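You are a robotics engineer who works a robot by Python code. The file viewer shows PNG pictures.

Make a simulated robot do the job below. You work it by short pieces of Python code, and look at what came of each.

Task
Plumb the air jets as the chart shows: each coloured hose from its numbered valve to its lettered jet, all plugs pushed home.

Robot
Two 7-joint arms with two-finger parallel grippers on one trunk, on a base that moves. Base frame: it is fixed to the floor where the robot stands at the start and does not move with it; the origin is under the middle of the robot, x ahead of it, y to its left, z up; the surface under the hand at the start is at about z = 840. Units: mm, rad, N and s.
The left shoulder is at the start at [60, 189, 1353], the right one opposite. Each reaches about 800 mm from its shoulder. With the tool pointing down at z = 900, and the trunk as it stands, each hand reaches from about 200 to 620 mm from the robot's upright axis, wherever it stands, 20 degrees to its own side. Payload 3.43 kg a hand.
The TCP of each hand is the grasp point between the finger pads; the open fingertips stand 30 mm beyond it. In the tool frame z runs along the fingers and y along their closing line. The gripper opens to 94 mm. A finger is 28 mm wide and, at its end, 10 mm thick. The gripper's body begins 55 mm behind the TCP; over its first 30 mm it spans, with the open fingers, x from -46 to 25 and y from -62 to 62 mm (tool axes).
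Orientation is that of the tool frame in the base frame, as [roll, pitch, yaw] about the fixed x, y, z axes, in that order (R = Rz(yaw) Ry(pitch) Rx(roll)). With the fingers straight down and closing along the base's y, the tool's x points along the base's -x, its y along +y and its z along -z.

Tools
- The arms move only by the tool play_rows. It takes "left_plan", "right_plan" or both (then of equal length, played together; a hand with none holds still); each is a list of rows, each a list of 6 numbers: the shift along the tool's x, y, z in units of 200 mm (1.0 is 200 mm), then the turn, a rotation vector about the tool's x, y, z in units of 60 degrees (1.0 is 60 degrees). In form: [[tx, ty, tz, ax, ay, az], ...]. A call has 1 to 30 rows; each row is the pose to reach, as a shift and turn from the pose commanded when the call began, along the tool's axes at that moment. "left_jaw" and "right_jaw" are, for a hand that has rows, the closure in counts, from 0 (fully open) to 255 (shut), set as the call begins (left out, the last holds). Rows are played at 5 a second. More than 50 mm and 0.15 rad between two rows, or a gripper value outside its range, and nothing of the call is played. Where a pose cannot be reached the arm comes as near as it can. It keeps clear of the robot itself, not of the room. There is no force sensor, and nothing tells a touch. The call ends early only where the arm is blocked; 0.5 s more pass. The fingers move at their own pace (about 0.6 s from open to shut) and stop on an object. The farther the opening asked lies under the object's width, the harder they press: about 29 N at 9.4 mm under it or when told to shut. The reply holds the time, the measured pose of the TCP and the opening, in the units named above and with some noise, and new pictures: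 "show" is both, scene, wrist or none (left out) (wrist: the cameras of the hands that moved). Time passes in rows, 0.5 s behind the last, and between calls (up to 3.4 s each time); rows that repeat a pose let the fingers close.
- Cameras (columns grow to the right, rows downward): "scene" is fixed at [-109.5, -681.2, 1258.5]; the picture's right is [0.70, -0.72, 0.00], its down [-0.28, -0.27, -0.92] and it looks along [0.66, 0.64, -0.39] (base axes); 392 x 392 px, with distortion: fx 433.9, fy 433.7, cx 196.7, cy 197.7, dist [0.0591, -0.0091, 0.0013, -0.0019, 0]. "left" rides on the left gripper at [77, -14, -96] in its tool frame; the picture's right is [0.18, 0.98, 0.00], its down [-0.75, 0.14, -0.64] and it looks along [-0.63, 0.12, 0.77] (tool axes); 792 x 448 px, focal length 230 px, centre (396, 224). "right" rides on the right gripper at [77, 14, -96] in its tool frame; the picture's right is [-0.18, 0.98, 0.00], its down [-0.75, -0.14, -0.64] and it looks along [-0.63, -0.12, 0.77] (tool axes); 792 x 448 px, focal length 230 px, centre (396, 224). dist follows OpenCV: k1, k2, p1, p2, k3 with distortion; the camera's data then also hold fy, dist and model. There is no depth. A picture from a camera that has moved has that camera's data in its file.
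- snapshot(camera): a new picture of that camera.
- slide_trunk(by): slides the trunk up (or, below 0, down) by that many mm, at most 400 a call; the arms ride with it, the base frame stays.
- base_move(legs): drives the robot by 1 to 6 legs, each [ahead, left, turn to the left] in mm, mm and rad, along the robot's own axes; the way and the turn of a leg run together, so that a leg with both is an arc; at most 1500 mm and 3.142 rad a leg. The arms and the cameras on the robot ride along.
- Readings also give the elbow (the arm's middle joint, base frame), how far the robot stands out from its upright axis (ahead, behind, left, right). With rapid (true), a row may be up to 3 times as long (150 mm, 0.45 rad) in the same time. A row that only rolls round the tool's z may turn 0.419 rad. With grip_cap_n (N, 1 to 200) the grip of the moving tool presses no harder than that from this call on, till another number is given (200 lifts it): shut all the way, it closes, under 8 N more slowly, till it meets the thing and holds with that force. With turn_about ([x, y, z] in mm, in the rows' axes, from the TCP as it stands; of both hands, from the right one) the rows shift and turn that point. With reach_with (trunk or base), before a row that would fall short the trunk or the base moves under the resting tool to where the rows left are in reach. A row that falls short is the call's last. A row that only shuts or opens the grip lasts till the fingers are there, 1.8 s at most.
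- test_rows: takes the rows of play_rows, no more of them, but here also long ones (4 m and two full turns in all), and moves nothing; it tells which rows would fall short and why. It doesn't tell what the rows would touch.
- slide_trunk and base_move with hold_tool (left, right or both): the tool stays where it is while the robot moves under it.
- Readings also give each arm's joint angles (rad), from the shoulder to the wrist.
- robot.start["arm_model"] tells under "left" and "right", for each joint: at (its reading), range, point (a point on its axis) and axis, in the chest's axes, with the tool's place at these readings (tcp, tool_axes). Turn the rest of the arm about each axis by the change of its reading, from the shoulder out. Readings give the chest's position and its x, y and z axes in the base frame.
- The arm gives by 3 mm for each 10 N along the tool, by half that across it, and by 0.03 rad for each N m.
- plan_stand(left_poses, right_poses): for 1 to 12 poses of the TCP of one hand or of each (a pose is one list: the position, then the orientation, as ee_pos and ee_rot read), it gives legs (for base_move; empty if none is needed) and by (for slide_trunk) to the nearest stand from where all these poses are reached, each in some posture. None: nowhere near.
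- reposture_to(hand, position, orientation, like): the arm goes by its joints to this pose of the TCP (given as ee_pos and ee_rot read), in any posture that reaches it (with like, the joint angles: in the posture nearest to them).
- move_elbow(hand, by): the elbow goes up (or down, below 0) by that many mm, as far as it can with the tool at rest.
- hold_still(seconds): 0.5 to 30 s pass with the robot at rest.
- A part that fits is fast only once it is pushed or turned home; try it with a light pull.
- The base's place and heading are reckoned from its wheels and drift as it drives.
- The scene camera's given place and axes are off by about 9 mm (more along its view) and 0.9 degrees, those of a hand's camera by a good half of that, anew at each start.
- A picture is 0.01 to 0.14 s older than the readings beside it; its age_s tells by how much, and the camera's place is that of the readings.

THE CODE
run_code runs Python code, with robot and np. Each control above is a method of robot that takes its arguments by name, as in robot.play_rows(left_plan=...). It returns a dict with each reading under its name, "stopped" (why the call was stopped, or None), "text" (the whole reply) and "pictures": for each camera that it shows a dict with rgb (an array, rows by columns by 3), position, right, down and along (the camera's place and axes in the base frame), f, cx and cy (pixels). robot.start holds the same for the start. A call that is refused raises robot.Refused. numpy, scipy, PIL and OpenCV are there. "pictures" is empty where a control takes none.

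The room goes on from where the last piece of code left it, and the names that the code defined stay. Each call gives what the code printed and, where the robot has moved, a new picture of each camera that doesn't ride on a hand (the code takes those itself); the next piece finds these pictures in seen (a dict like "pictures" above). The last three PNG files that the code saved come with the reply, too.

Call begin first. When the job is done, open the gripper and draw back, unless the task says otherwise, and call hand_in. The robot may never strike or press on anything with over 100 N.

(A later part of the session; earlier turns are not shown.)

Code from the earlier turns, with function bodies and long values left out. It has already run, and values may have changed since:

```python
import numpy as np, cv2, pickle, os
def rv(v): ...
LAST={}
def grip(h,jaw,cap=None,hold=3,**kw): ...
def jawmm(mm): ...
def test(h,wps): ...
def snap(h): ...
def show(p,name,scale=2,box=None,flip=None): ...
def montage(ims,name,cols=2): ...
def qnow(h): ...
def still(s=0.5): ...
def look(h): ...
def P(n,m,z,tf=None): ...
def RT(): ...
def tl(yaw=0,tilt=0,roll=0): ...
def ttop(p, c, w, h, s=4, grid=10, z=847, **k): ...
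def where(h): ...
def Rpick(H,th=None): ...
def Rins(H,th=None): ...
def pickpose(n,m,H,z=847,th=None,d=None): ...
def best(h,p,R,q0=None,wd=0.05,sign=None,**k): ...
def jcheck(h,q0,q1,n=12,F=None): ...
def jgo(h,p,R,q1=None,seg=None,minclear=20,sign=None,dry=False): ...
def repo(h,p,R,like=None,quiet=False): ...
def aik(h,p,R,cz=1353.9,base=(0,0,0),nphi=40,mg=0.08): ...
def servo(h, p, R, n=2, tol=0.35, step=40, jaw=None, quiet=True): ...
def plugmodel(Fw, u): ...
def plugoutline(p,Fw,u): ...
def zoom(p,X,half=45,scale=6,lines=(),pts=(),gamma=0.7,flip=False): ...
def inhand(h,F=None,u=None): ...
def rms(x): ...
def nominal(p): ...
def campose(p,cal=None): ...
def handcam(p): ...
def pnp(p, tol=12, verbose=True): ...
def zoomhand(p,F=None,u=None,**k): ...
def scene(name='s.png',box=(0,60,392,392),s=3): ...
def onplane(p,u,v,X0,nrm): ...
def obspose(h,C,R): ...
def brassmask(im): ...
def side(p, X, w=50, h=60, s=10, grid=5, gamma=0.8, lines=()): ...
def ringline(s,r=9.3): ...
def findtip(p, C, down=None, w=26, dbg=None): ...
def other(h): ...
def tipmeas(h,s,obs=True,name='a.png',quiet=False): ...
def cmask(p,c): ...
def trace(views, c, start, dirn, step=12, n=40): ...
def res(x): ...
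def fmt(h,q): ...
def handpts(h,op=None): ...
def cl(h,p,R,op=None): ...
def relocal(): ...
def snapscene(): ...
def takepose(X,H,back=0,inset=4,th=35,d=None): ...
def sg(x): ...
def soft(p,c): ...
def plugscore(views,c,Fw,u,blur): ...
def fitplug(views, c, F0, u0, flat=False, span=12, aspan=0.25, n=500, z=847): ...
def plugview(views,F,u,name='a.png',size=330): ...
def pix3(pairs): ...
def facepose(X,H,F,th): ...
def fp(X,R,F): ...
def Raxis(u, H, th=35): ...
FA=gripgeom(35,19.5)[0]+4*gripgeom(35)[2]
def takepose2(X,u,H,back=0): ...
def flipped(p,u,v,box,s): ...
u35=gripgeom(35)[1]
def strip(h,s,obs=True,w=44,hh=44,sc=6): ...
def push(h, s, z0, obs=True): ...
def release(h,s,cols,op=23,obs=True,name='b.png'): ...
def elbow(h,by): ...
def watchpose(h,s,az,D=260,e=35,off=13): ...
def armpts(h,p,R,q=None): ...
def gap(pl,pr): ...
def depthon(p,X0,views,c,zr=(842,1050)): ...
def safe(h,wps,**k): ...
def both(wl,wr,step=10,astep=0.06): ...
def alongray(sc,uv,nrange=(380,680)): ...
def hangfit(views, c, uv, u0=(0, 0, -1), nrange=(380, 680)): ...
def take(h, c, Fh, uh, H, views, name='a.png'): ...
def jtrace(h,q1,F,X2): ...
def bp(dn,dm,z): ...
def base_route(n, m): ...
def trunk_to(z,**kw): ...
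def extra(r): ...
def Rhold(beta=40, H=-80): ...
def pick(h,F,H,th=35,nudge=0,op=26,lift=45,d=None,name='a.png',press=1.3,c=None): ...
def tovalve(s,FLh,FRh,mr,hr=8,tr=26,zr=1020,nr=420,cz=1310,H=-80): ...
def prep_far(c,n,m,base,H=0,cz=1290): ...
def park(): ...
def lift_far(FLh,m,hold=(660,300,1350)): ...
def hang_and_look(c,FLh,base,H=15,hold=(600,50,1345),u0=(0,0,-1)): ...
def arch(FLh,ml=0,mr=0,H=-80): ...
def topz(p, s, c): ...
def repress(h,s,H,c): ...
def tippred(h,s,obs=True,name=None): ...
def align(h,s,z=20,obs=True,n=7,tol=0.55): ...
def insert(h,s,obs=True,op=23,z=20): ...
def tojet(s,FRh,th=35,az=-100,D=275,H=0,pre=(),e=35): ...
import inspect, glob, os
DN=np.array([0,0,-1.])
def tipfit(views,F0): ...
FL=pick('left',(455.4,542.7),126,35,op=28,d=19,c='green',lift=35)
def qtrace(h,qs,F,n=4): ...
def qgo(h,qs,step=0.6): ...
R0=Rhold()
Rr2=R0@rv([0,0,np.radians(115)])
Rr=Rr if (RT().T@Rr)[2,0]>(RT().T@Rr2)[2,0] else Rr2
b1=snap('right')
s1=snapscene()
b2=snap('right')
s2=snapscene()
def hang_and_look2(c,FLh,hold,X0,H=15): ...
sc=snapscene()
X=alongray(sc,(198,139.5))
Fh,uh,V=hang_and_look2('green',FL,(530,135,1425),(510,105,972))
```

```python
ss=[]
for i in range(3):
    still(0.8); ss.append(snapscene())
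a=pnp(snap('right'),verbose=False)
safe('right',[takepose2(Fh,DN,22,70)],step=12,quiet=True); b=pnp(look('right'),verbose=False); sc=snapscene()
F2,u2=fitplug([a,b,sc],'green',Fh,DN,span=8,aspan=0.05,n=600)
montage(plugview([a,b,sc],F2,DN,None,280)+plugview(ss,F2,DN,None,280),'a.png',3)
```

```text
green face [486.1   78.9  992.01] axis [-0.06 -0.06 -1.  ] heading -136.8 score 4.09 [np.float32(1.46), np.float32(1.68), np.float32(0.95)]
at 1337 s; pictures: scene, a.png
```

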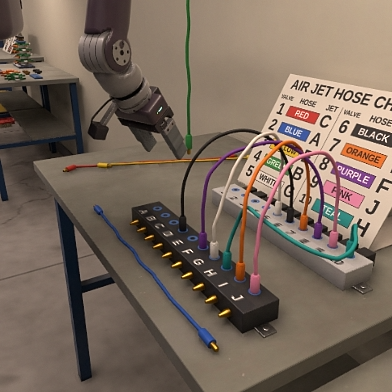

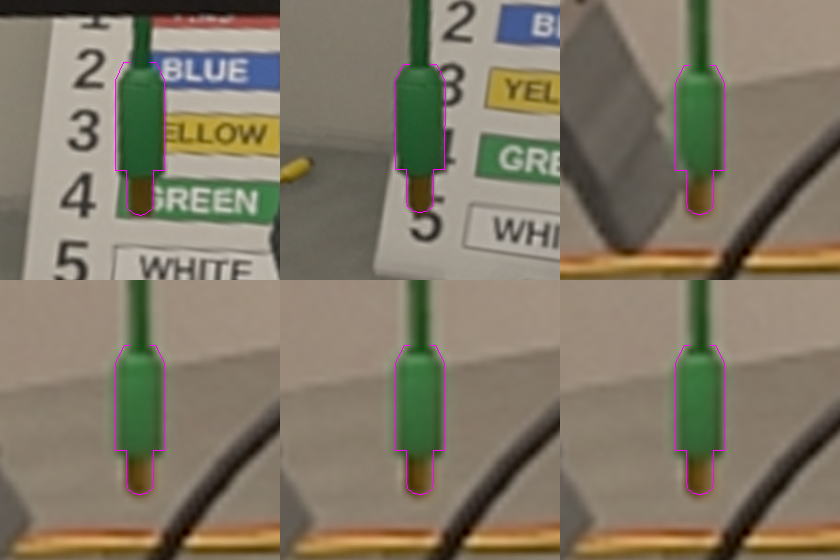

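```python
Fh,uh=take('right','green',F2,DN,22,[a,b,sc],name='c.png')
print(test('left',[fp((600,90,1260),Rhold(50),FL),fp((610,70,1230),Rhold(55),FL),fp((610,70,1100),Rins(-80),FL)]))
```

```text
green face [485.68  78.26 992.03] axis [-0.02 -0.02 -1.  ] heading -141.0 score 5.47 [np.float32(1.33), np.float32(1.59), np.float32(1.59), np.float32(0.96)]
right t=1342 pos [ 477.7  -48.8 1029.3] err [ 0.96 -0.34  1.23] rot err(deg) [0.31 0.03 0.36] open 12.5 q [-0.508, 0.988, 0.557, 1.653, 0.11, -0.667, 0.017]
every row is in reach
at 1342 s; pictures: scene, c.png
```

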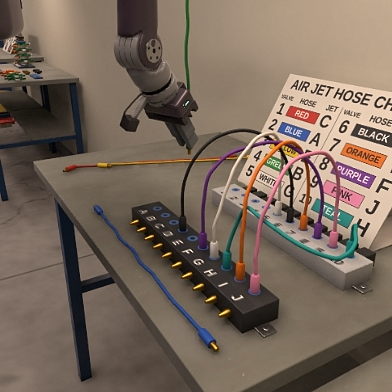

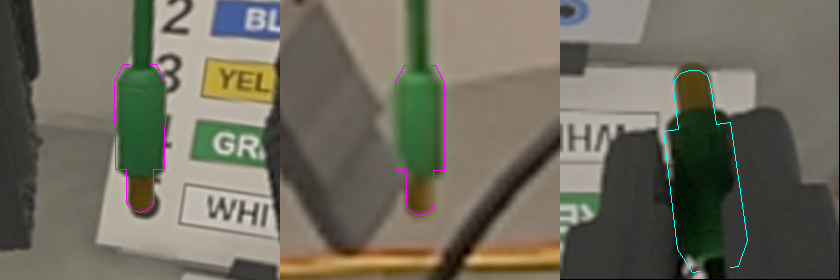

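```python
both([fp((600,110,1370),Rhold(42),FL)],[fp((430,80,1000),Rins(12),FA)],step=10); s1=snapscene()
both([fp((660,90,1240),Rhold(55),FL)],[fp((405,80,1010),Rins(5),FA)],step=10); s2=snapscene()
both([fp((615,75,1100),Rins(-80),FL)],[fp((400,75,1020),Rins(0),FA)],step=10); still(); s3=snapscene()
montage([show(s,'a.png',1.7,(90,0,330,240)) for s in (s1,s2,s3)],'a.png',3)
```

```text
left t=1345 pos [ 592.9  -14.9 1390.7] err [ 1.86  1.57 -0.22] rot err(deg) [-0.09 -0.16  0.07] open 12.3 q [-0.012, 0.316, 0.187, 2.002, -1.126, -0.668, -0.328]
right t=1345 pos [ 423.2  -29.9 1035.7] err [-0.08 -0.64 -0.34] rot err(deg) [-0.05  0.4   0.05] open 12.5 q [-0.702, 0.922, 0.623, 1.768, 0.403, -0.761, 0.117]
left t=1349 pos [ 650.4  -53.4 1266.2] err [ 1.28 -0.72 -0.71] rot err(deg) [-0.04 -0.08 -0.02] open 12.3 q [-0.059, 0.761, 0.14, 1.644, -1.316, -0.585, -0.044]
right t=1349 pos [ 400.9  -20.3 1045.7] err [ 1.52  0.3  -0.34] rot err(deg) [ 0.2  -0.1   0.27] open 12.5 q [-0.815, 0.881, 0.635, 1.82, 0.579, -0.771, 0.192]
left t=1352 pos [ 621.1  -61.6 1135.4] err [ 0.3  -0.96 -0.14] rot err(deg) [-0.25 -0.15  0.21] open 12.3 q [-0.082, 1.227, -0.056, 1.302, -2.18, -0.745, 1.068]
right t=1352 pos [ 394.5  -21.9 1055.6] err [ 0.9   0.7  -0.44] rot err(deg) [ 0.01  0.34 -0.04] open 12.6 q [-0.85, 0.855, 0.616, 1.85, 0.698, -0.737, 0.201]
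at 1353 s; pictures: scene, a.png
```

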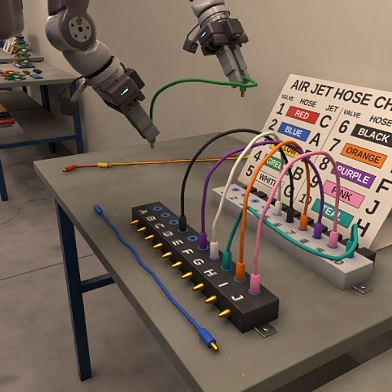

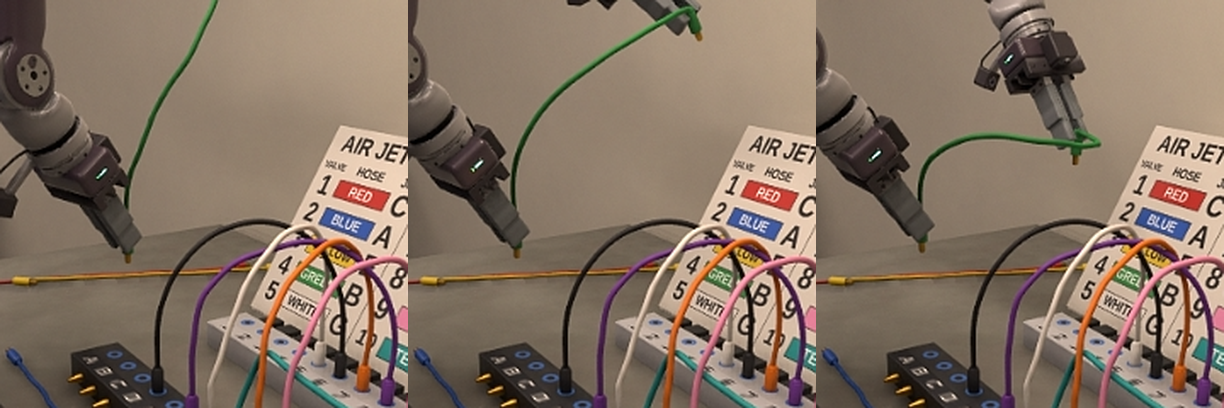

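```python
both([fp((610,90,1040),Rins(-80),FL)],[fp((425,70,1130),tl(5,31),FA)],step=10); s1=snapscene()
p,R_=P(435,70,1290),tl(-10,22); q1=best('right',p,R_,sign=1); print(qnow('right'),q1); jtrace('right',q1,FA,np.array([610,90,1040]))
show(s1,'a.png',2.5,(90,0,330,240))
```

```text
left t=1356 pos [ 621.4  -45.7 1075.4] err [ 1.57 -0.84 -0.14] rot err(deg) [-0.25 -0.15  0.21] open 12.3 q [-0.052, 1.36, -0.023, 1.21, -2.128, -0.721, 0.963]
right t=1356 pos [ 419.   -36.  1167.7] err [ 0.36 -0.14  0.48] rot err(deg) [-0.34 -0.05 -0.19] open 12.6 q [-0.712, 0.52, 0.454, 2.094, 0.719, -0.487, -0.101]
[-0.71  0.52  0.45  2.09  0.72 -0.49 -0.1 ] [-0.66  0.14  0.56  1.77 -0.63  0.49  1.37]
[ 424.   69. 1131.] d 208.0 z [ 0.52  0.04 -0.86] y [-0.09  1.   -0.  ]
[ 416.  109. 1142.] d 221.0 z [ 0.43  0.17 -0.89] y [-0.09  0.99  0.15]
[ 406.  131. 1157.] d 239.0 z [ 0.34  0.23 -0.91] y [-0.08  0.97  0.22]
[ 400.  135. 1174.] d 253.0 z [ 0.28  0.23 -0.93] y [-0.04  0.97  0.23]
[ 404.  124. 1193.] d 260.0 z [ 0.26  0.17 -0.95] y [0.   0.98 0.18]
[ 419.  101. 1217.] d 261.0 z [ 0.29  0.07 -0.96] y [0.07 0.99 0.09]
[ 446.   71. 1250.] d 268.0 z [ 0.37 -0.06 -0.93] y [ 0.17  0.99 -0.  ]
at 1356 s; pictures: scene, a.png
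```

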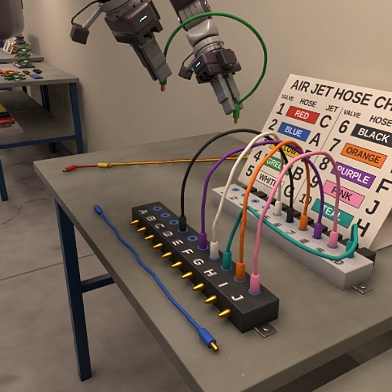

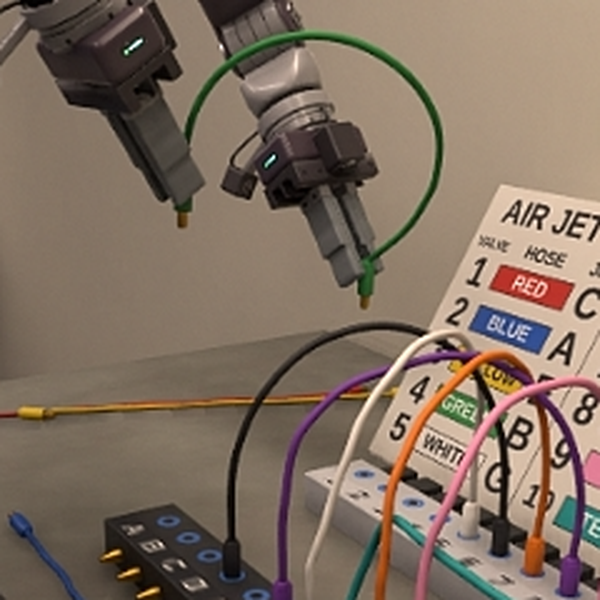

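```python
safe('left',[fp((610,110,1000),Rins(-80),FL)],step=10,quiet=True)
jgo('right',p,R_,q1,seg=6); s1=snapscene()
both([fp((585,70,950),Rins(-80),FL)],[(P(440,80,1325),tl(-10,22))],step=8); still(); s2=snapscene(); a=snap('left')
montage([show(s,'a.png',2,(120,0,330,220)) for s in (s1,s2)]+[zoomhand(a,FL,u35,half=55,scale=4)],'a.png',3)
```

```text
jgo [-0.71  0.52  0.45  2.1   0.72 -0.49 -0.1 ] -> [-0.66  0.14  0.56  1.77 -0.63  0.49  1.37] {'table': 295, 'jets': 257, 'valves': 292, 'tubs': 528, 'wall': 440, 'chart': 365}
right t=1363 pos [ 444.5  -41.6 1289. ] err [ 0.82 -0.46 -1.  ] rot err(deg) [0.32 0.23 0.01] open 12.6 q [-0.653, 0.12, 0.552, 1.789, -0.613, 0.496, 1.351]
left t=1366 pos [590.3 -57.4 984.8] err [-0.22  0.34 -0.74] rot err(deg) [-0.25 -0.15  0.21] open 12.3 q [-0.094, 1.545, 0.031, 1.079, -1.984, -0.651, 0.827]
right t=1366 pos [ 451.   -32.5 1324.6] err [-0.09  0.27 -0.4 ] rot err(deg) [-0.08 -0.09 -0.02] open 12.6 q [-0.672, 0.106, 0.475, 1.765, -0.525, 0.599, 1.26]
at 1367 s; pictures: scene, a.png
```

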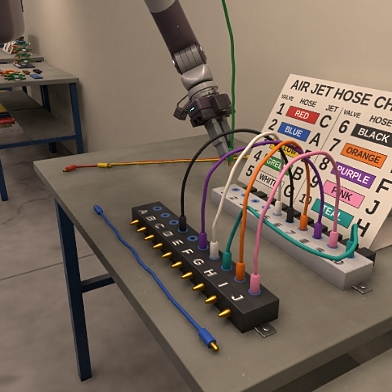

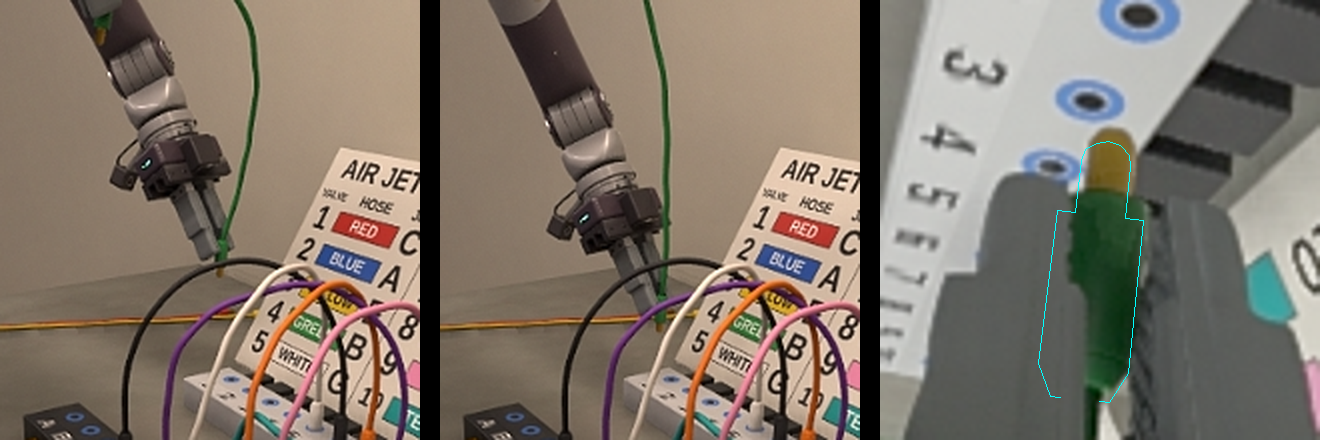

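```python
grip('left',jawmm(24),hold=3,quiet=True); grip('left',jawmm(60),hold=2,quiet=True)
safe('left',[takepose2((585,70,955),DN,-72,80)],step=10,quiet=True)
safe('right',[(P(440,80,1345),tl(-10,22))],step=4,quiet=True); still(3)
a=pnp(snap('left'),verbose=False); sc=snapscene()
Fh,uh=fitplug([a,sc],'green',(580,55,955),DN,span=22,aspan=0.1,n=3000)
montage(plugview([a,sc],Fh,DN,None,300)+[show(sc,'a.png',1.25,(100,0,340,240)),show(a,'a.png',1,(250,60,550,360),flip=1)],'a.png',4)
```

```text
green face [576.63  54.13 962.86] axis [ 0.02  0.04 -1.  ] heading 67.6 score 2.39 [np.float32(1.73), np.float32(0.66)]
at 1376 s; pictures: scene, a.png
```

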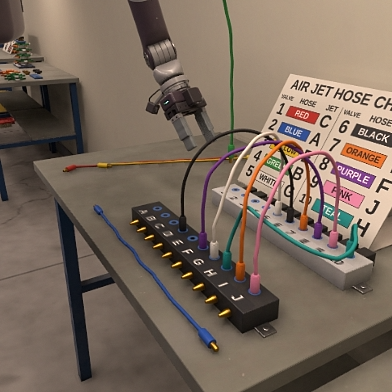

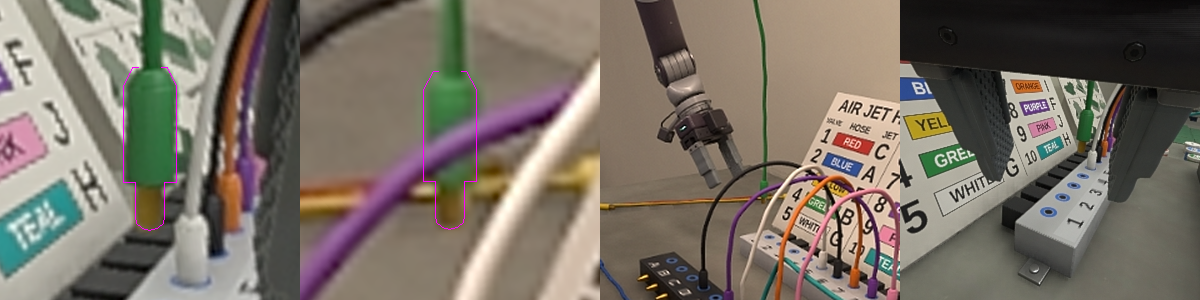

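```python
Fh,uh=take('left','green',Fh,DN,-80,[a,sc],name='c.png')
assert LAST['r']['left_opening']>10
both([fp((600,70,1000),Rins(-80),FA)],[(P(425,50,1240),tl(-10,22))],step=12)
p,R_=fp((425,60,1120),tl(5,33),FA); q1=best('right',p,R_,sign=-1,wd=0.05); jtrace('right',q1,FA,np.array([600,70,1000]))
jgo('right',p,R_,q1,seg=6); still()
scene('a.png',box=(100,0,392,330),s=2)
```

```text
green face [576.88  53.5  962.87] axis [ 0.02  0.06 -1.  ] heading 71.5 score 4.27 [np.float32(1.72), np.float32(1.92), np.float32(0.63)]
left t=1381 pos [579.5 -75.  998.4] err [ 1.43  0.57 -0.51] rot err(deg) [ 0.09 -0.22  0.07] open 12.4 q [-0.141, 1.475, 0.065, 1.14, -1.932, -0.618, 0.81]
left t=1384 pos [ 605.4  -66.1 1036.3] err [ 0.73 -0.51  0.26] rot err(deg) [ 0.09 -0.22  0.07] open 12.4 q [-0.101, 1.426, 0.016, 1.145, -2.066, -0.674, 0.934]
right t=1384 pos [ 429.5  -57.4 1240.5] err [0.64 0.48 0.5 ] rot err(deg) [-0.04 -0.17 -0.06] open 12.5 q [-0.628, 0.084, 0.756, 1.775, -0.85, 0.372, 1.587]
[ 433.   48. 1202.] d 263.0 z [ 0.37 -0.07 -0.93] y [0.18 0.98 0.  ]
[ 404.   78. 1176.] d 263.0 z [ 0.28  0.06 -0.96] y [0.09 0.99 0.09]
[ 389.  103. 1158.] d 266.0 z [ 0.25  0.16 -0.96] y [0.02 0.98 0.17]
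[ 388.  118. 1146.] d 262.0 z [ 0.27  0.23 -0.93] y [-0.03  0.97  0.23]
[ 398.  118. 1135.] d 248.0 z [ 0.35  0.24 -0.91] y [-0.07  0.97  0.23]
[ 413.   99. 1126.] d 227.0 z [ 0.45  0.18 -0.88] y [-0.09  0.98  0.16]
[ 426.   63. 1120.] d 211.0 z [ 0.54  0.05 -0.84] y [-0.09  1.    0.  ]
jgo [-0.63  0.08  0.76  1.77 -0.85  0.37  1.59] -> [-0.7   0.57  0.43  2.13  0.62 -0.57 -0.01] {'table': 284, 'jets': 246, 'valves': 281, 'tubs': 514, 'wall': 453, 'chart': 358}
right t=1390 pos [ 414.3  -45.8 1158.6] err [-0.49 -0.5   1.95] rot err(deg) [ 0.16 -0.09 -0.  ] open 12.6 q [-0.696, 0.564, 0.49, 2.103, 0.597, -0.593, 0.023]
at 1391 s; pictures: scene, c.png, a.png
```

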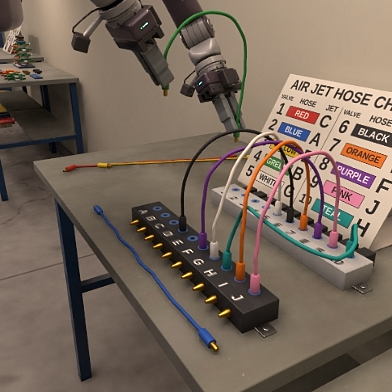

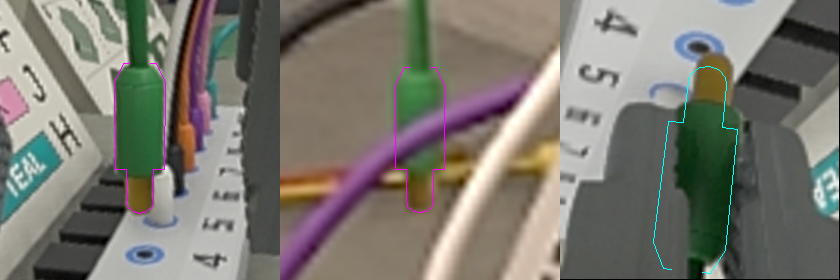

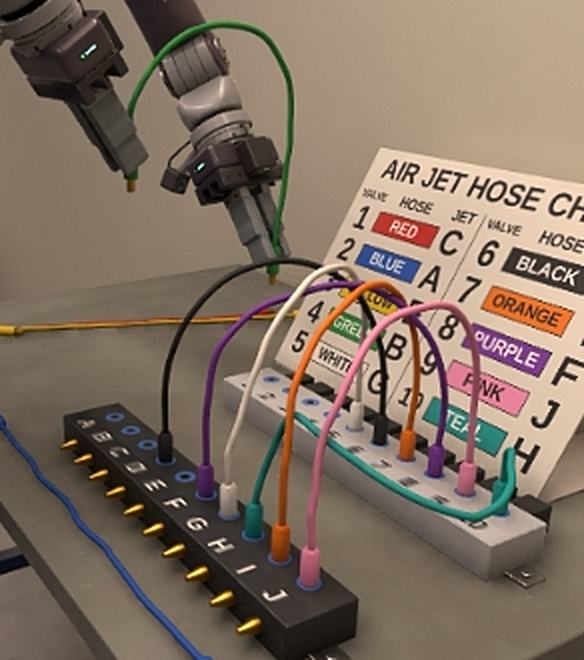

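```python
tovalve(4,FA,FA,40,hr=5,nr=415,zr=1010)
```

```text
left t=1394 pos [ 607.5  -80.9 1146.5] err [2.22 1.78 0.06] rot err(deg) [ 0.09 -0.18  0.15] open 12.4 q [-0.133, 1.176, -0.003, 1.316, -2.154, -0.71, 1.082]
right t=1394 pos [ 412.5  -23.3 1160.3] err [0.94 0.32 2.68] rot err(deg) [ 0.08 -0.01 -0.18] open 12.6 q [-0.761, 0.579, 0.442, 2.089, 0.712, -0.518, -0.037]
chest 1313.1 None []
left t=1400 pos [ 574.4 -177.5  942.7] err [-1.23  0.76  1.16] rot err(deg) [-0.1   0.32  0.1 ] open 12.4 q [-0.326, 1.506, -0.019, 0.979, -2.105, -0.63, 1.216]
right t=1400 pos [ 404.4  -64.3 1049.6] err [-0.09 -1.46  1.16] rot err(deg) [-0.08  0.    0.07] open 12.5 q [-0.607, 0.548, 0.454, 2.126, 0.541, -0.445, -0.021]
face offset n,m,z [-1.84  1.02 29.59] 2 views, miss 0.9, in hand [ 7.14  0.47 -2.09] rings [3, 4]
at 1401 s; pictures: scene, a.png, b.png
```

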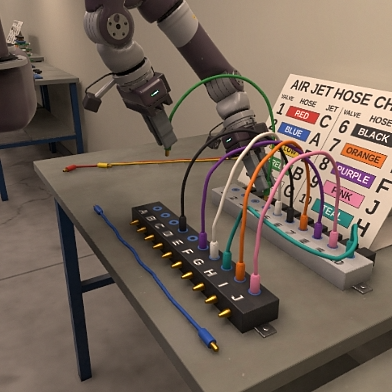

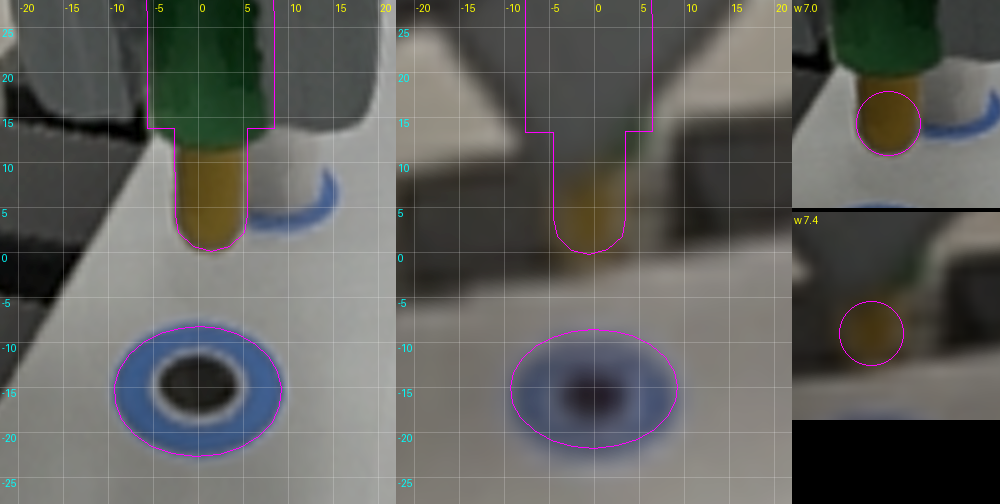

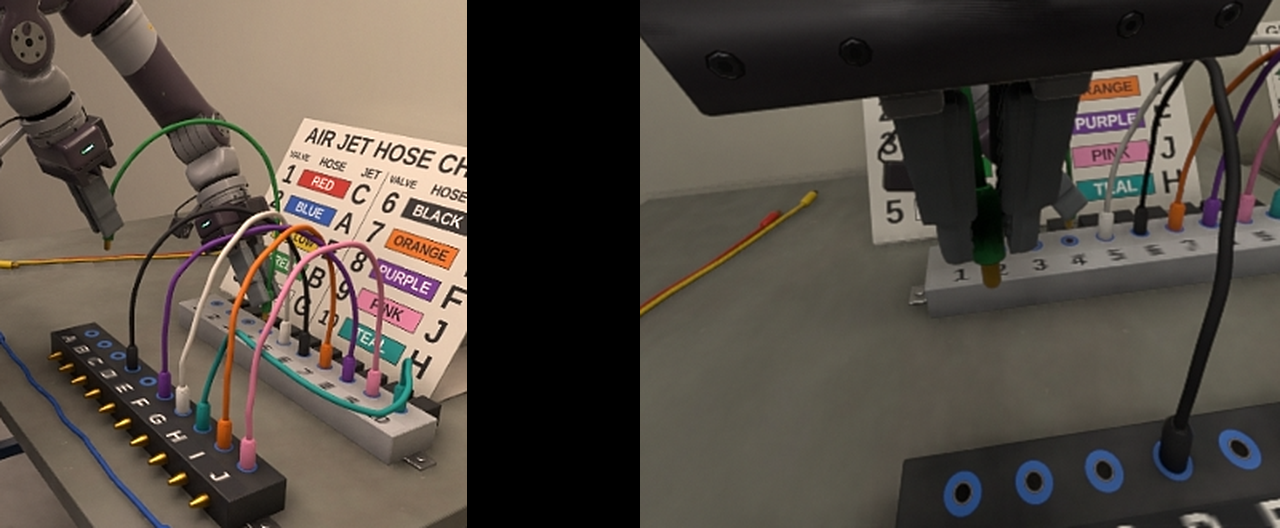

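```python
ok=insert('left',4)
if ok: tojet('B',FA)
```

```text
align [([-1.9, 1.0, 29.6], 3), ([-0.6, 0.0, 20.4], 3), ([-0.1, 0.3, 20.2], 3)]
push 4 ok aim:face ['12.0:11.2', '9.0:9.0', '6.0:7.4', '2.0:4.0', '-2.0:1.9', '-4.5:-1.7', '-6.5:-2.4', '-8.0:-2.6', '-8.0:-2.6', '0.9:-1.3', '-7.6:-2.2', '-2.3:-1.8']
right t=1424 pos [383.1 -68.2 940.5] err [ 0.87  0.06 -0.04] rot err(deg) [-0.15  0.09  0.24] open 12.5 q [-0.71, 0.887, 0.684, 1.873, 0.518, -0.859, 0.258]
left t=1424 pos [ 454.5   17.5 1028.6] err [-1.84  2.21  1.73] rot err(deg) [-0.13 -0.01  0.1 ] open 0.1 q [0.03, 0.857, 0.349, 1.738, -1.976, -0.792, 0.269]
face offset n,m,z [ 0.27 -0.51 27.07] 2 views, miss 0.6, in hand [ 4.76  0.61 -0.52] rings [4, 5]
at 1425 s; pictures: scene, b.png, a.png
```

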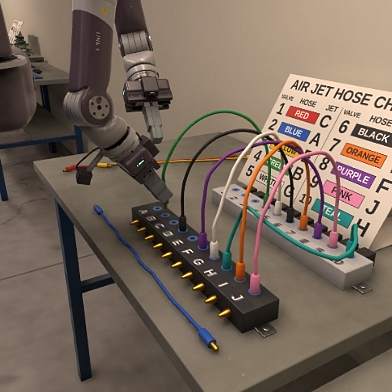

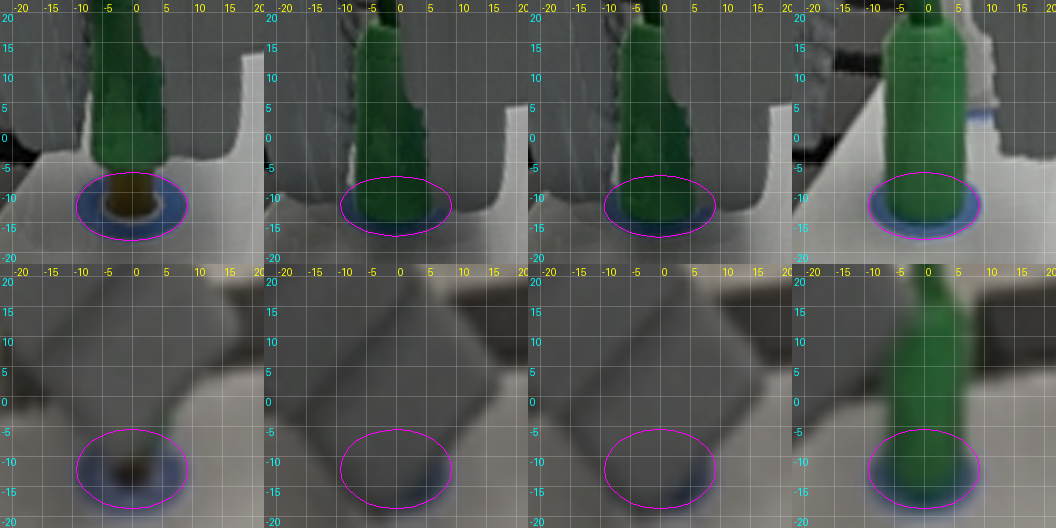

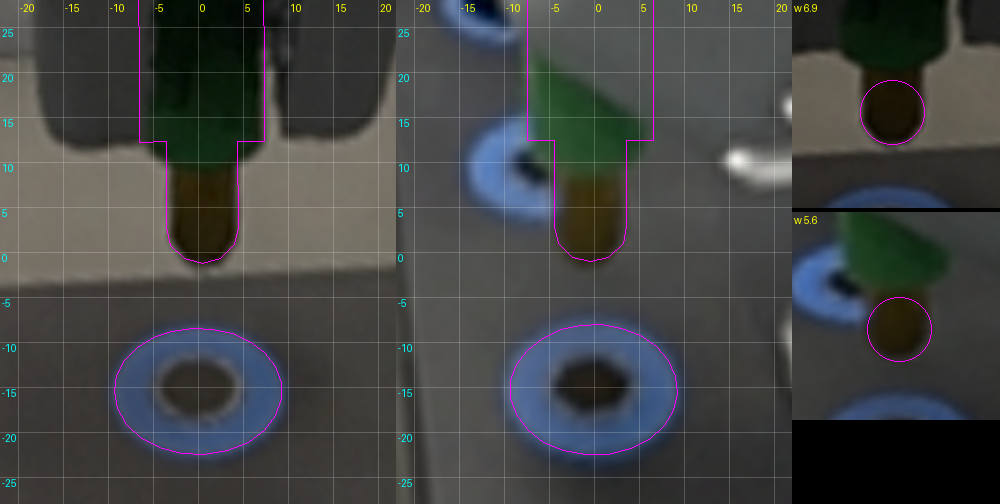

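```python
ok=insert('right','B'); os.remove('a.png')
if ok:
    park()
    safe('left',[(P(560,400,1130),tl(-15,-5))],jaw=0,quiet=True)
    a=look('left'); ttop(a,[580,380],460,660,1.5,50).save('a.png')
```

```text
align [([0.3, -0.4, 27.1], 4), ([-0.4, -0.0, 19.9], 4)]
push B ok aim:face ['12.0:11.8', '9.0:9.7', '6.0:7.8', '2.0:4.1', '-2.0:0.2', '-4.5:-1.5', '-6.5:-1.7', '-6.5:-1.7', '1.8:0.7', '-6.7:-1.9', '-1.4:-1.1']
chest 1368.9 None []
jgo [-0.61  0.48  0.22  2.34  0.87 -0.23 -0.27] -> [ 0.05 -0.04  0.27  2.23  0.    0.67 -0.05] {'table': 278, 'jets': 240, 'valves': 296, 'tubs': 448, 'wall': 475, 'chart': 396}
right t=1446 pos [ 302.8 -222.4 1281.6] err [-0.69 -0.73  1.6 ] rot err(deg) [0.05 0.05 0.19] open 22.5 q [0.063, 0.12, -0.038, 2.416, 0.003, 0.642, -0.063]
jgo [ 0.29  0.87  0.18  1.81 -2.27 -0.89  0.33] -> [ 0.17  0.36  0.41  1.82 -0.1   0.61 -0.61] {'table': 249, 'jets': 243, 'valves': 258, 'tubs': 655, 'wall': 323, 'chart': 253}
left t=1450 pos [ 499.3  202.2 1190. ] err [-0.13  0.06  0.  ] rot err(deg) [-0.2  -0.07 -0.17] open 0.1 q [0.162, 0.412, 0.281, 1.918, -0.094, 0.597, -0.614]
at 1455 s; pictures: scene, b.png, a.png
```

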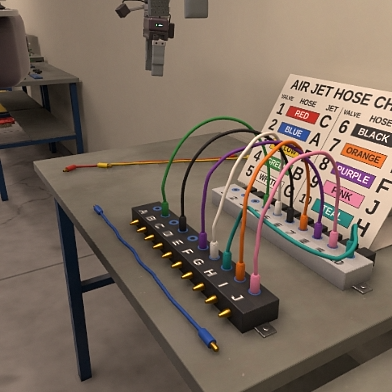

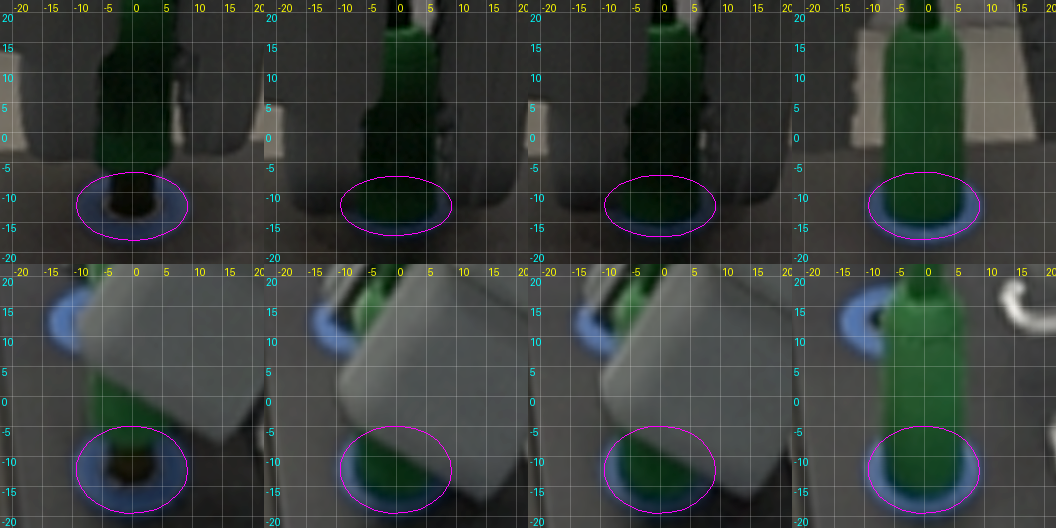

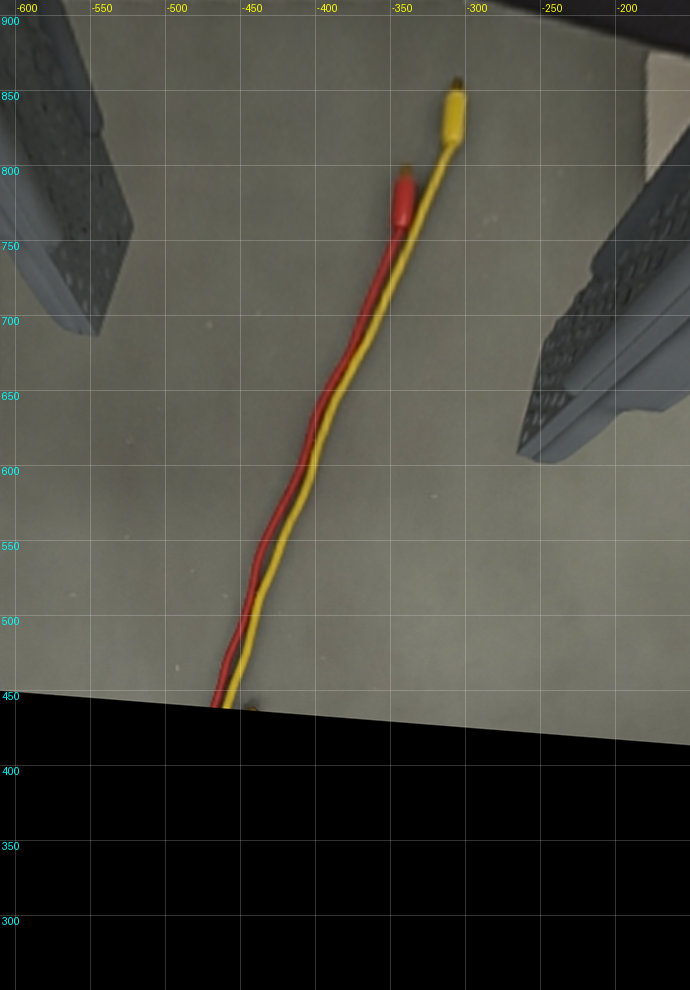

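```python
grip('left',jawmm(36),hold=0,quiet=True)
p,R_=pickpose(848,306,-14,d=19)
for b_ in ((150,40),(150,10),(150,70)):
    for cz in (1275,1310): print(b_,cz,best('left',p,R_,sign=-1,cz=cz,base=b_,wd=0.02))
print(where('right'),where('left'))
```

```text
(150, 40) 1275 [ 0.28  1.41  0.7   0.42 -1.01 -0.5  -2.51]
(150, 40) 1310 [ 0.28  1.66  0.34  0.61 -0.92 -0.54 -2.62]
(150, 10) 1275 [ 0.34  1.47  0.57  0.5  -1.09 -0.53 -2.47]
(150, 10) 1310 [ 0.34  1.7   0.34  0.5  -1.09 -0.53 -2.47]
(150, 70) 1275 [ 0.21  1.39  0.65  0.55 -0.83 -0.52 -2.66]
(150, 70) 1310 [ 0.21  1.59  0.48  0.53 -0.83 -0.52 -2.66]
[ 346.46 -139.9  1279.3 ] [ 559.43  399.17 1130.8 ]
at 1456 s; pictures: scene
```

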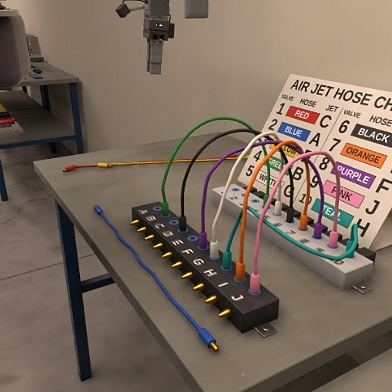

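```python
Fp,Hp=prep_far('yellow',848,306,(150,40),H=-12,cz=1285)
print(where('right'),qnow('left'))
```

```text
base [149.8   40.79   0.39] None
TF [7.7396, 4.0056, -0.2737, -0.2574] shift [ 3.13  2.19 -0.28] n [3, 5] rms 0.87
chest 1287.2 None []
{'table': 0}
jgo [ 0.28  0.98  0.1   1.23 -0.06  0.9  -0.51] -> [ 0.26  1.18  0.84  0.52 -0.94 -0.48 -2.54] {'table': 60, 'jets': 328, 'valves': 189, 'tubs': 696, 'wall': 55, 'chart': 83}
left t=1465 pos [874.8  97.9 928.6] err [ 0.45 -1.93 -0.3 ] rot err(deg) [-0.03  0.27  0.12] open 36.5 q [0.262, 1.129, 0.904, 0.496, -0.953, -0.475, -2.527]
yellow face [841.04 304.31 847.  ] axis [ 1.  -0.1  0. ] heading -5.5 score 1.97 [np.float32(1.97)]
[ 468.   -162.31 1203.37] [ 0.26  1.13  0.9   0.5  -0.96 -0.48 -2.52]
at 1466 s; pictures: scene, a.png
```

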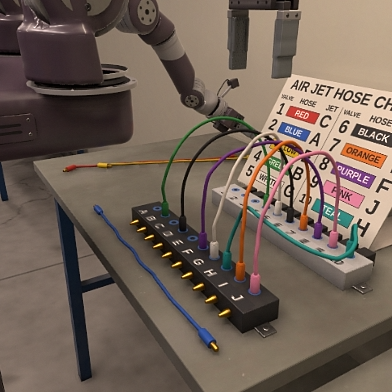

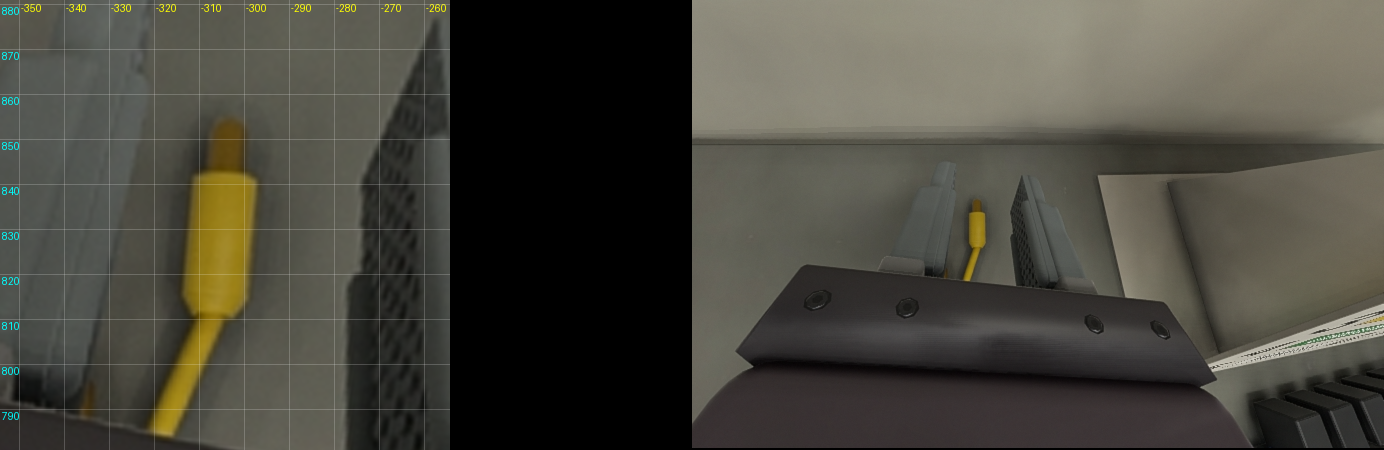

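```python
FL=pick('left',(841,301.8),-14,35,op=26,d=19,c='yellow')
safe('left',[fp((770,300,1030),Rpick(-10,45),FL)],step=15,quiet=True); still(); s1=snapscene()
trunk_to(1405); still(); s2=snapscene()
p,R_=fp((650,290,1360),Rhold(),FL); q1=best('left',p,R_,sign=-1,wd=0.05); print(qnow('left'),q1); jtrace('left',q1,FL,np.array([420,450,847]))
montage([show(s,'b.png',2,(20,0,320,220)) for s in (s1,s2)],'b.png')
```

```text
yellow face [841.07 304.13 847.  ] axis [ 1.   -0.07  0.  ] heading -4.0 score 1.83 [np.float32(1.83)]
pick [(26.8, [0.2, 0.0, 0.1]), (12.6, [0.1, 0.2, 0.1]), (12.6, [-0.1, -0.4, 44.2])]
chest 1404.7 None []
[ 0.26  0.4   1.07  1.11 -1.07 -0.34 -2.41] [ 0.63  0.24  0.33  1.96 -1.66 -1.05 -0.31]
[ 769.  299. 1153.] d 488.0 z [ 0.7  -0.12 -0.71] y [-0.17 -0.98 -0.  ]
[ 768.  306. 1192.] d 511.0 z [ 0.73 -0.19 -0.66] y [-0.02 -0.97  0.26]
[ 760.  310. 1230.] d 530.0 z [ 0.75 -0.26 -0.61] y [ 0.12 -0.85  0.51]
[ 743.  311. 1266.] d 547.0 z [ 0.75 -0.34 -0.56] y [ 0.25 -0.65  0.72]
[ 719.  307. 1300.] d 561.0 z [ 0.75 -0.41 -0.52] y [ 0.38 -0.39  0.84]
[ 689.  300. 1331.] d 574.0 z [ 0.72 -0.49 -0.49] y [ 0.51 -0.1   0.86]
[ 653.  289. 1360.] d 586.0 z [ 0.69 -0.57 -0.45] y [0.63 0.17 0.75]
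at 1481 s; pictures: scene, a.png, b.png
```

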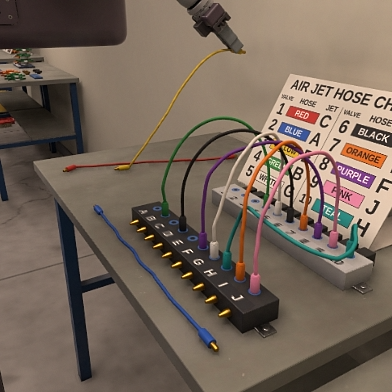

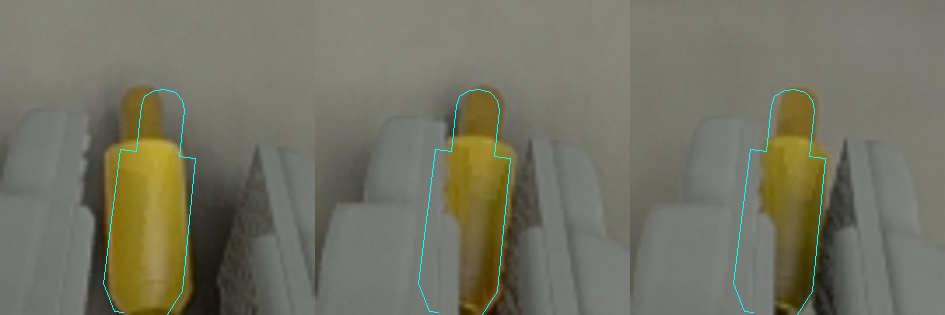

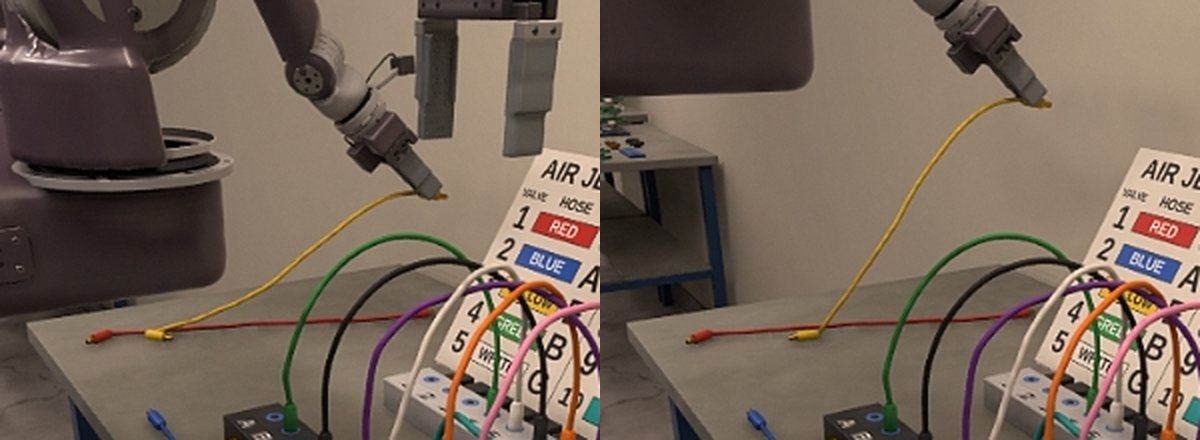

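```python
jgo('left',p,R_,q1,seg=6); still(1); assert LAST['r']['left_opening']>10
base_route(30,110); relocal(); print(where('left'),where('right'))
safe('left',[fp((605,230,1350),Rhold(),FL)],step=8,quiet=True)
ss=[]
for i in range(3): still(0.7); ss.append(snapscene())
montage([show(s,'a.png',2,(100,0,300,220)) for s in ss],'a.png',3)
```

```text
jgo [ 0.26  0.4   1.07  1.11 -1.07 -0.34 -2.41] -> [ 0.63  0.24  0.33  1.96 -1.66 -1.05 -0.31] {'table': 310, 'jets': 419, 'valves': 340, 'tubs': 741, 'wall': 143, 'chart': 136}
left t=1490 pos [ 687.1  148.  1378.3] err [ 0.11  0.35 -1.32] rot err(deg) [ 0.    0.01 -0.13] open 12.5 q [0.637, 0.182, 0.435, 1.911, -1.665, -1.056, -0.307]
base [ 29.69 108.22   0.25] None
TF [4.6428, 4.6475, 0.0021, -0.2612] shift [-3.91 -1.1   0.28] n [4, 3] rms 0.15
[ 501.4   383.97 1378.7 ] [ 351.67  -89.77 1323.8 ]
at 1504 s; pictures: scene, a.png
```

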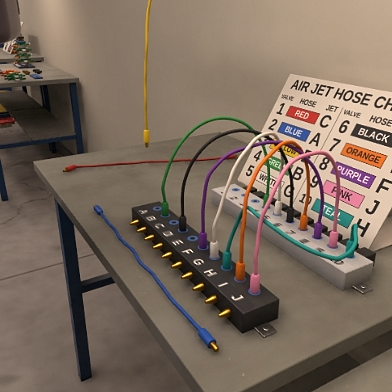

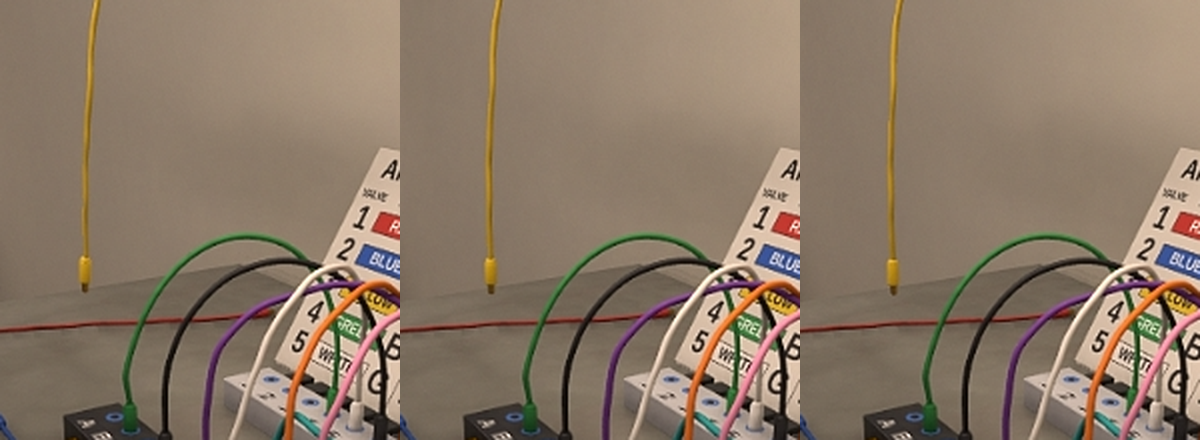

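```python
Fh,uh,V=hang_and_look2('yellow',FL,(615,145,1345),(480,142,960),H=5)
```

```text
[[ 364.   71. 1231.]
 [ 375.  110. 1188.]
 [ 379.  139. 1143.]
 [ 379.  157. 1099.]
 [ 375.  162. 1057.]
 [ 367.  153. 1021.]
 [ 357.  133.  993.]]
jgo [-0.5   0.49 -0.07  2.32 -0.01  0.4   0.35] -> [-0.93  0.98  0.75  1.67  0.64 -0.8   0.27] {'table': 120, 'jets': 82, 'valves': 192, 'tubs': 505, 'wall': 471, 'chart': 331}
right t=1513 pos [384.7  39.  994.9] err [ 0.98 -0.19 -1.15] rot err(deg) [ 0.34  0.16 -0.05] open 70.2 q [-0.929, 0.918, 0.742, 1.744, 0.635, -0.805, 0.279]
yellow face [474.39 153.82 961.05] axis [-0.01  0.   -1.  ] heading 135.9 score 2.99 [np.float32(1.96), np.float32(1.03)]
at 1515 s; pictures: scene, a.png
```

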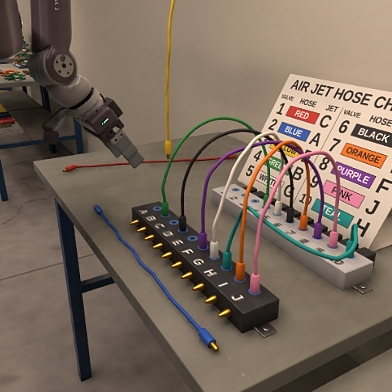

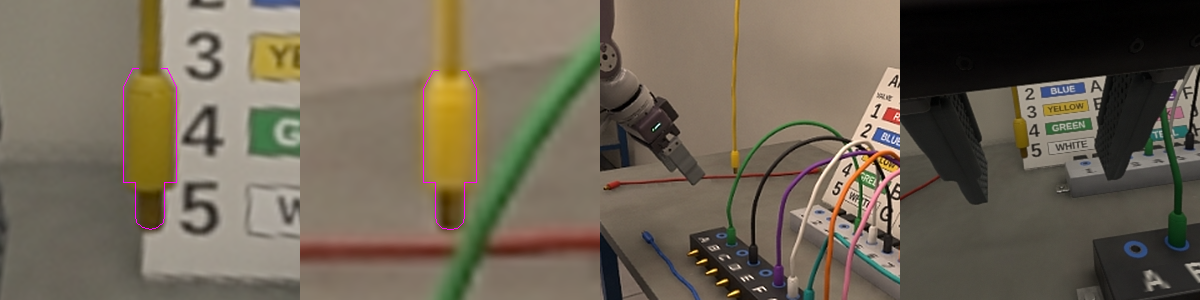

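```python
Fh,uh=take('right','yellow',Fh,DN,-3,V,name='c.png')
arch(FL,115,115)
tovalve(3,FL,FA,90,hr=2,nr=415,zr=1010)
```

```text
yellow face [474.21 153.65 960.95] axis [-0.01 -0.   -1.  ] heading -165.9 score 4.96 [np.float32(1.94), np.float32(1.99), np.float32(1.03)]
right t=1520 pos [485.2  36.9 996.4] err [ 0.04  0.67 -0.59] rot err(deg) [-0.08  0.44 -0.15] open 12.5 q [-0.768, 1.042, 0.513, 1.552, 0.871, -0.583, -0.051]
left t=1525 pos [ 625.4  -17.8 1135.4] err [-0.17  1.9  -0.15] rot err(deg) [-0.14 -0.16 -0.35] open 12.5 q [-0.099, 1.126, -0.024, 1.379, -2.173, -0.738, 1.066]
right t=1525 pos [ 403.6   17.9 1056.7] err [0.39 0.76 0.65] rot err(deg) [-0.14  0.15 -0.08] open 12.5 q [-0.846, 0.712, 0.703, 1.895, 0.707, -0.731, 0.187]
left t=1527 pos [ 614.4  -39.3 1112.2] err [-0.04  2.68 -0.25] rot err(deg) [-0.2  -0.25 -0.11] open 12.5 q [-0.15, 1.166, -0.005, 1.354, -2.115, -0.693, 1.044]
right t=1527 pos [ 422.5   26.3 1124.6] err [-1.42 -0.26  0.47] rot err(deg) [-0.18 -0.01 -0.01] open 12.5 q [-0.791, 0.532, 0.539, 2.032, 0.81, -0.517, -0.058]
chest 1311.6 None []
left t=1532 pos [ 586.1 -138.8  940.2] err [ 1.35 -1.25 -0.85] rot err(deg) [-0.43 -0.27  0.38] open 12.5 q [-0.349, 1.515, -0.04, 1.009, -2.058, -0.6, 1.185]
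right t=1532 pos [ 418.   -14.  1046.6] err [ 1.19 -1.18 -1.85] rot err(deg) [ 0.08  0.2  -0.  ] open 12.5 q [-0.634, 0.478, 0.578, 2.051, 0.648, -0.426, -0.047]
face offset n,m,z [ 0.65 -2.5  26.89] 2 views, miss 0.5, in hand [0.67 0.61 1.04] rings [3, 3]
at 1533 s; pictures: scene, c.png, a.png, b.png
```

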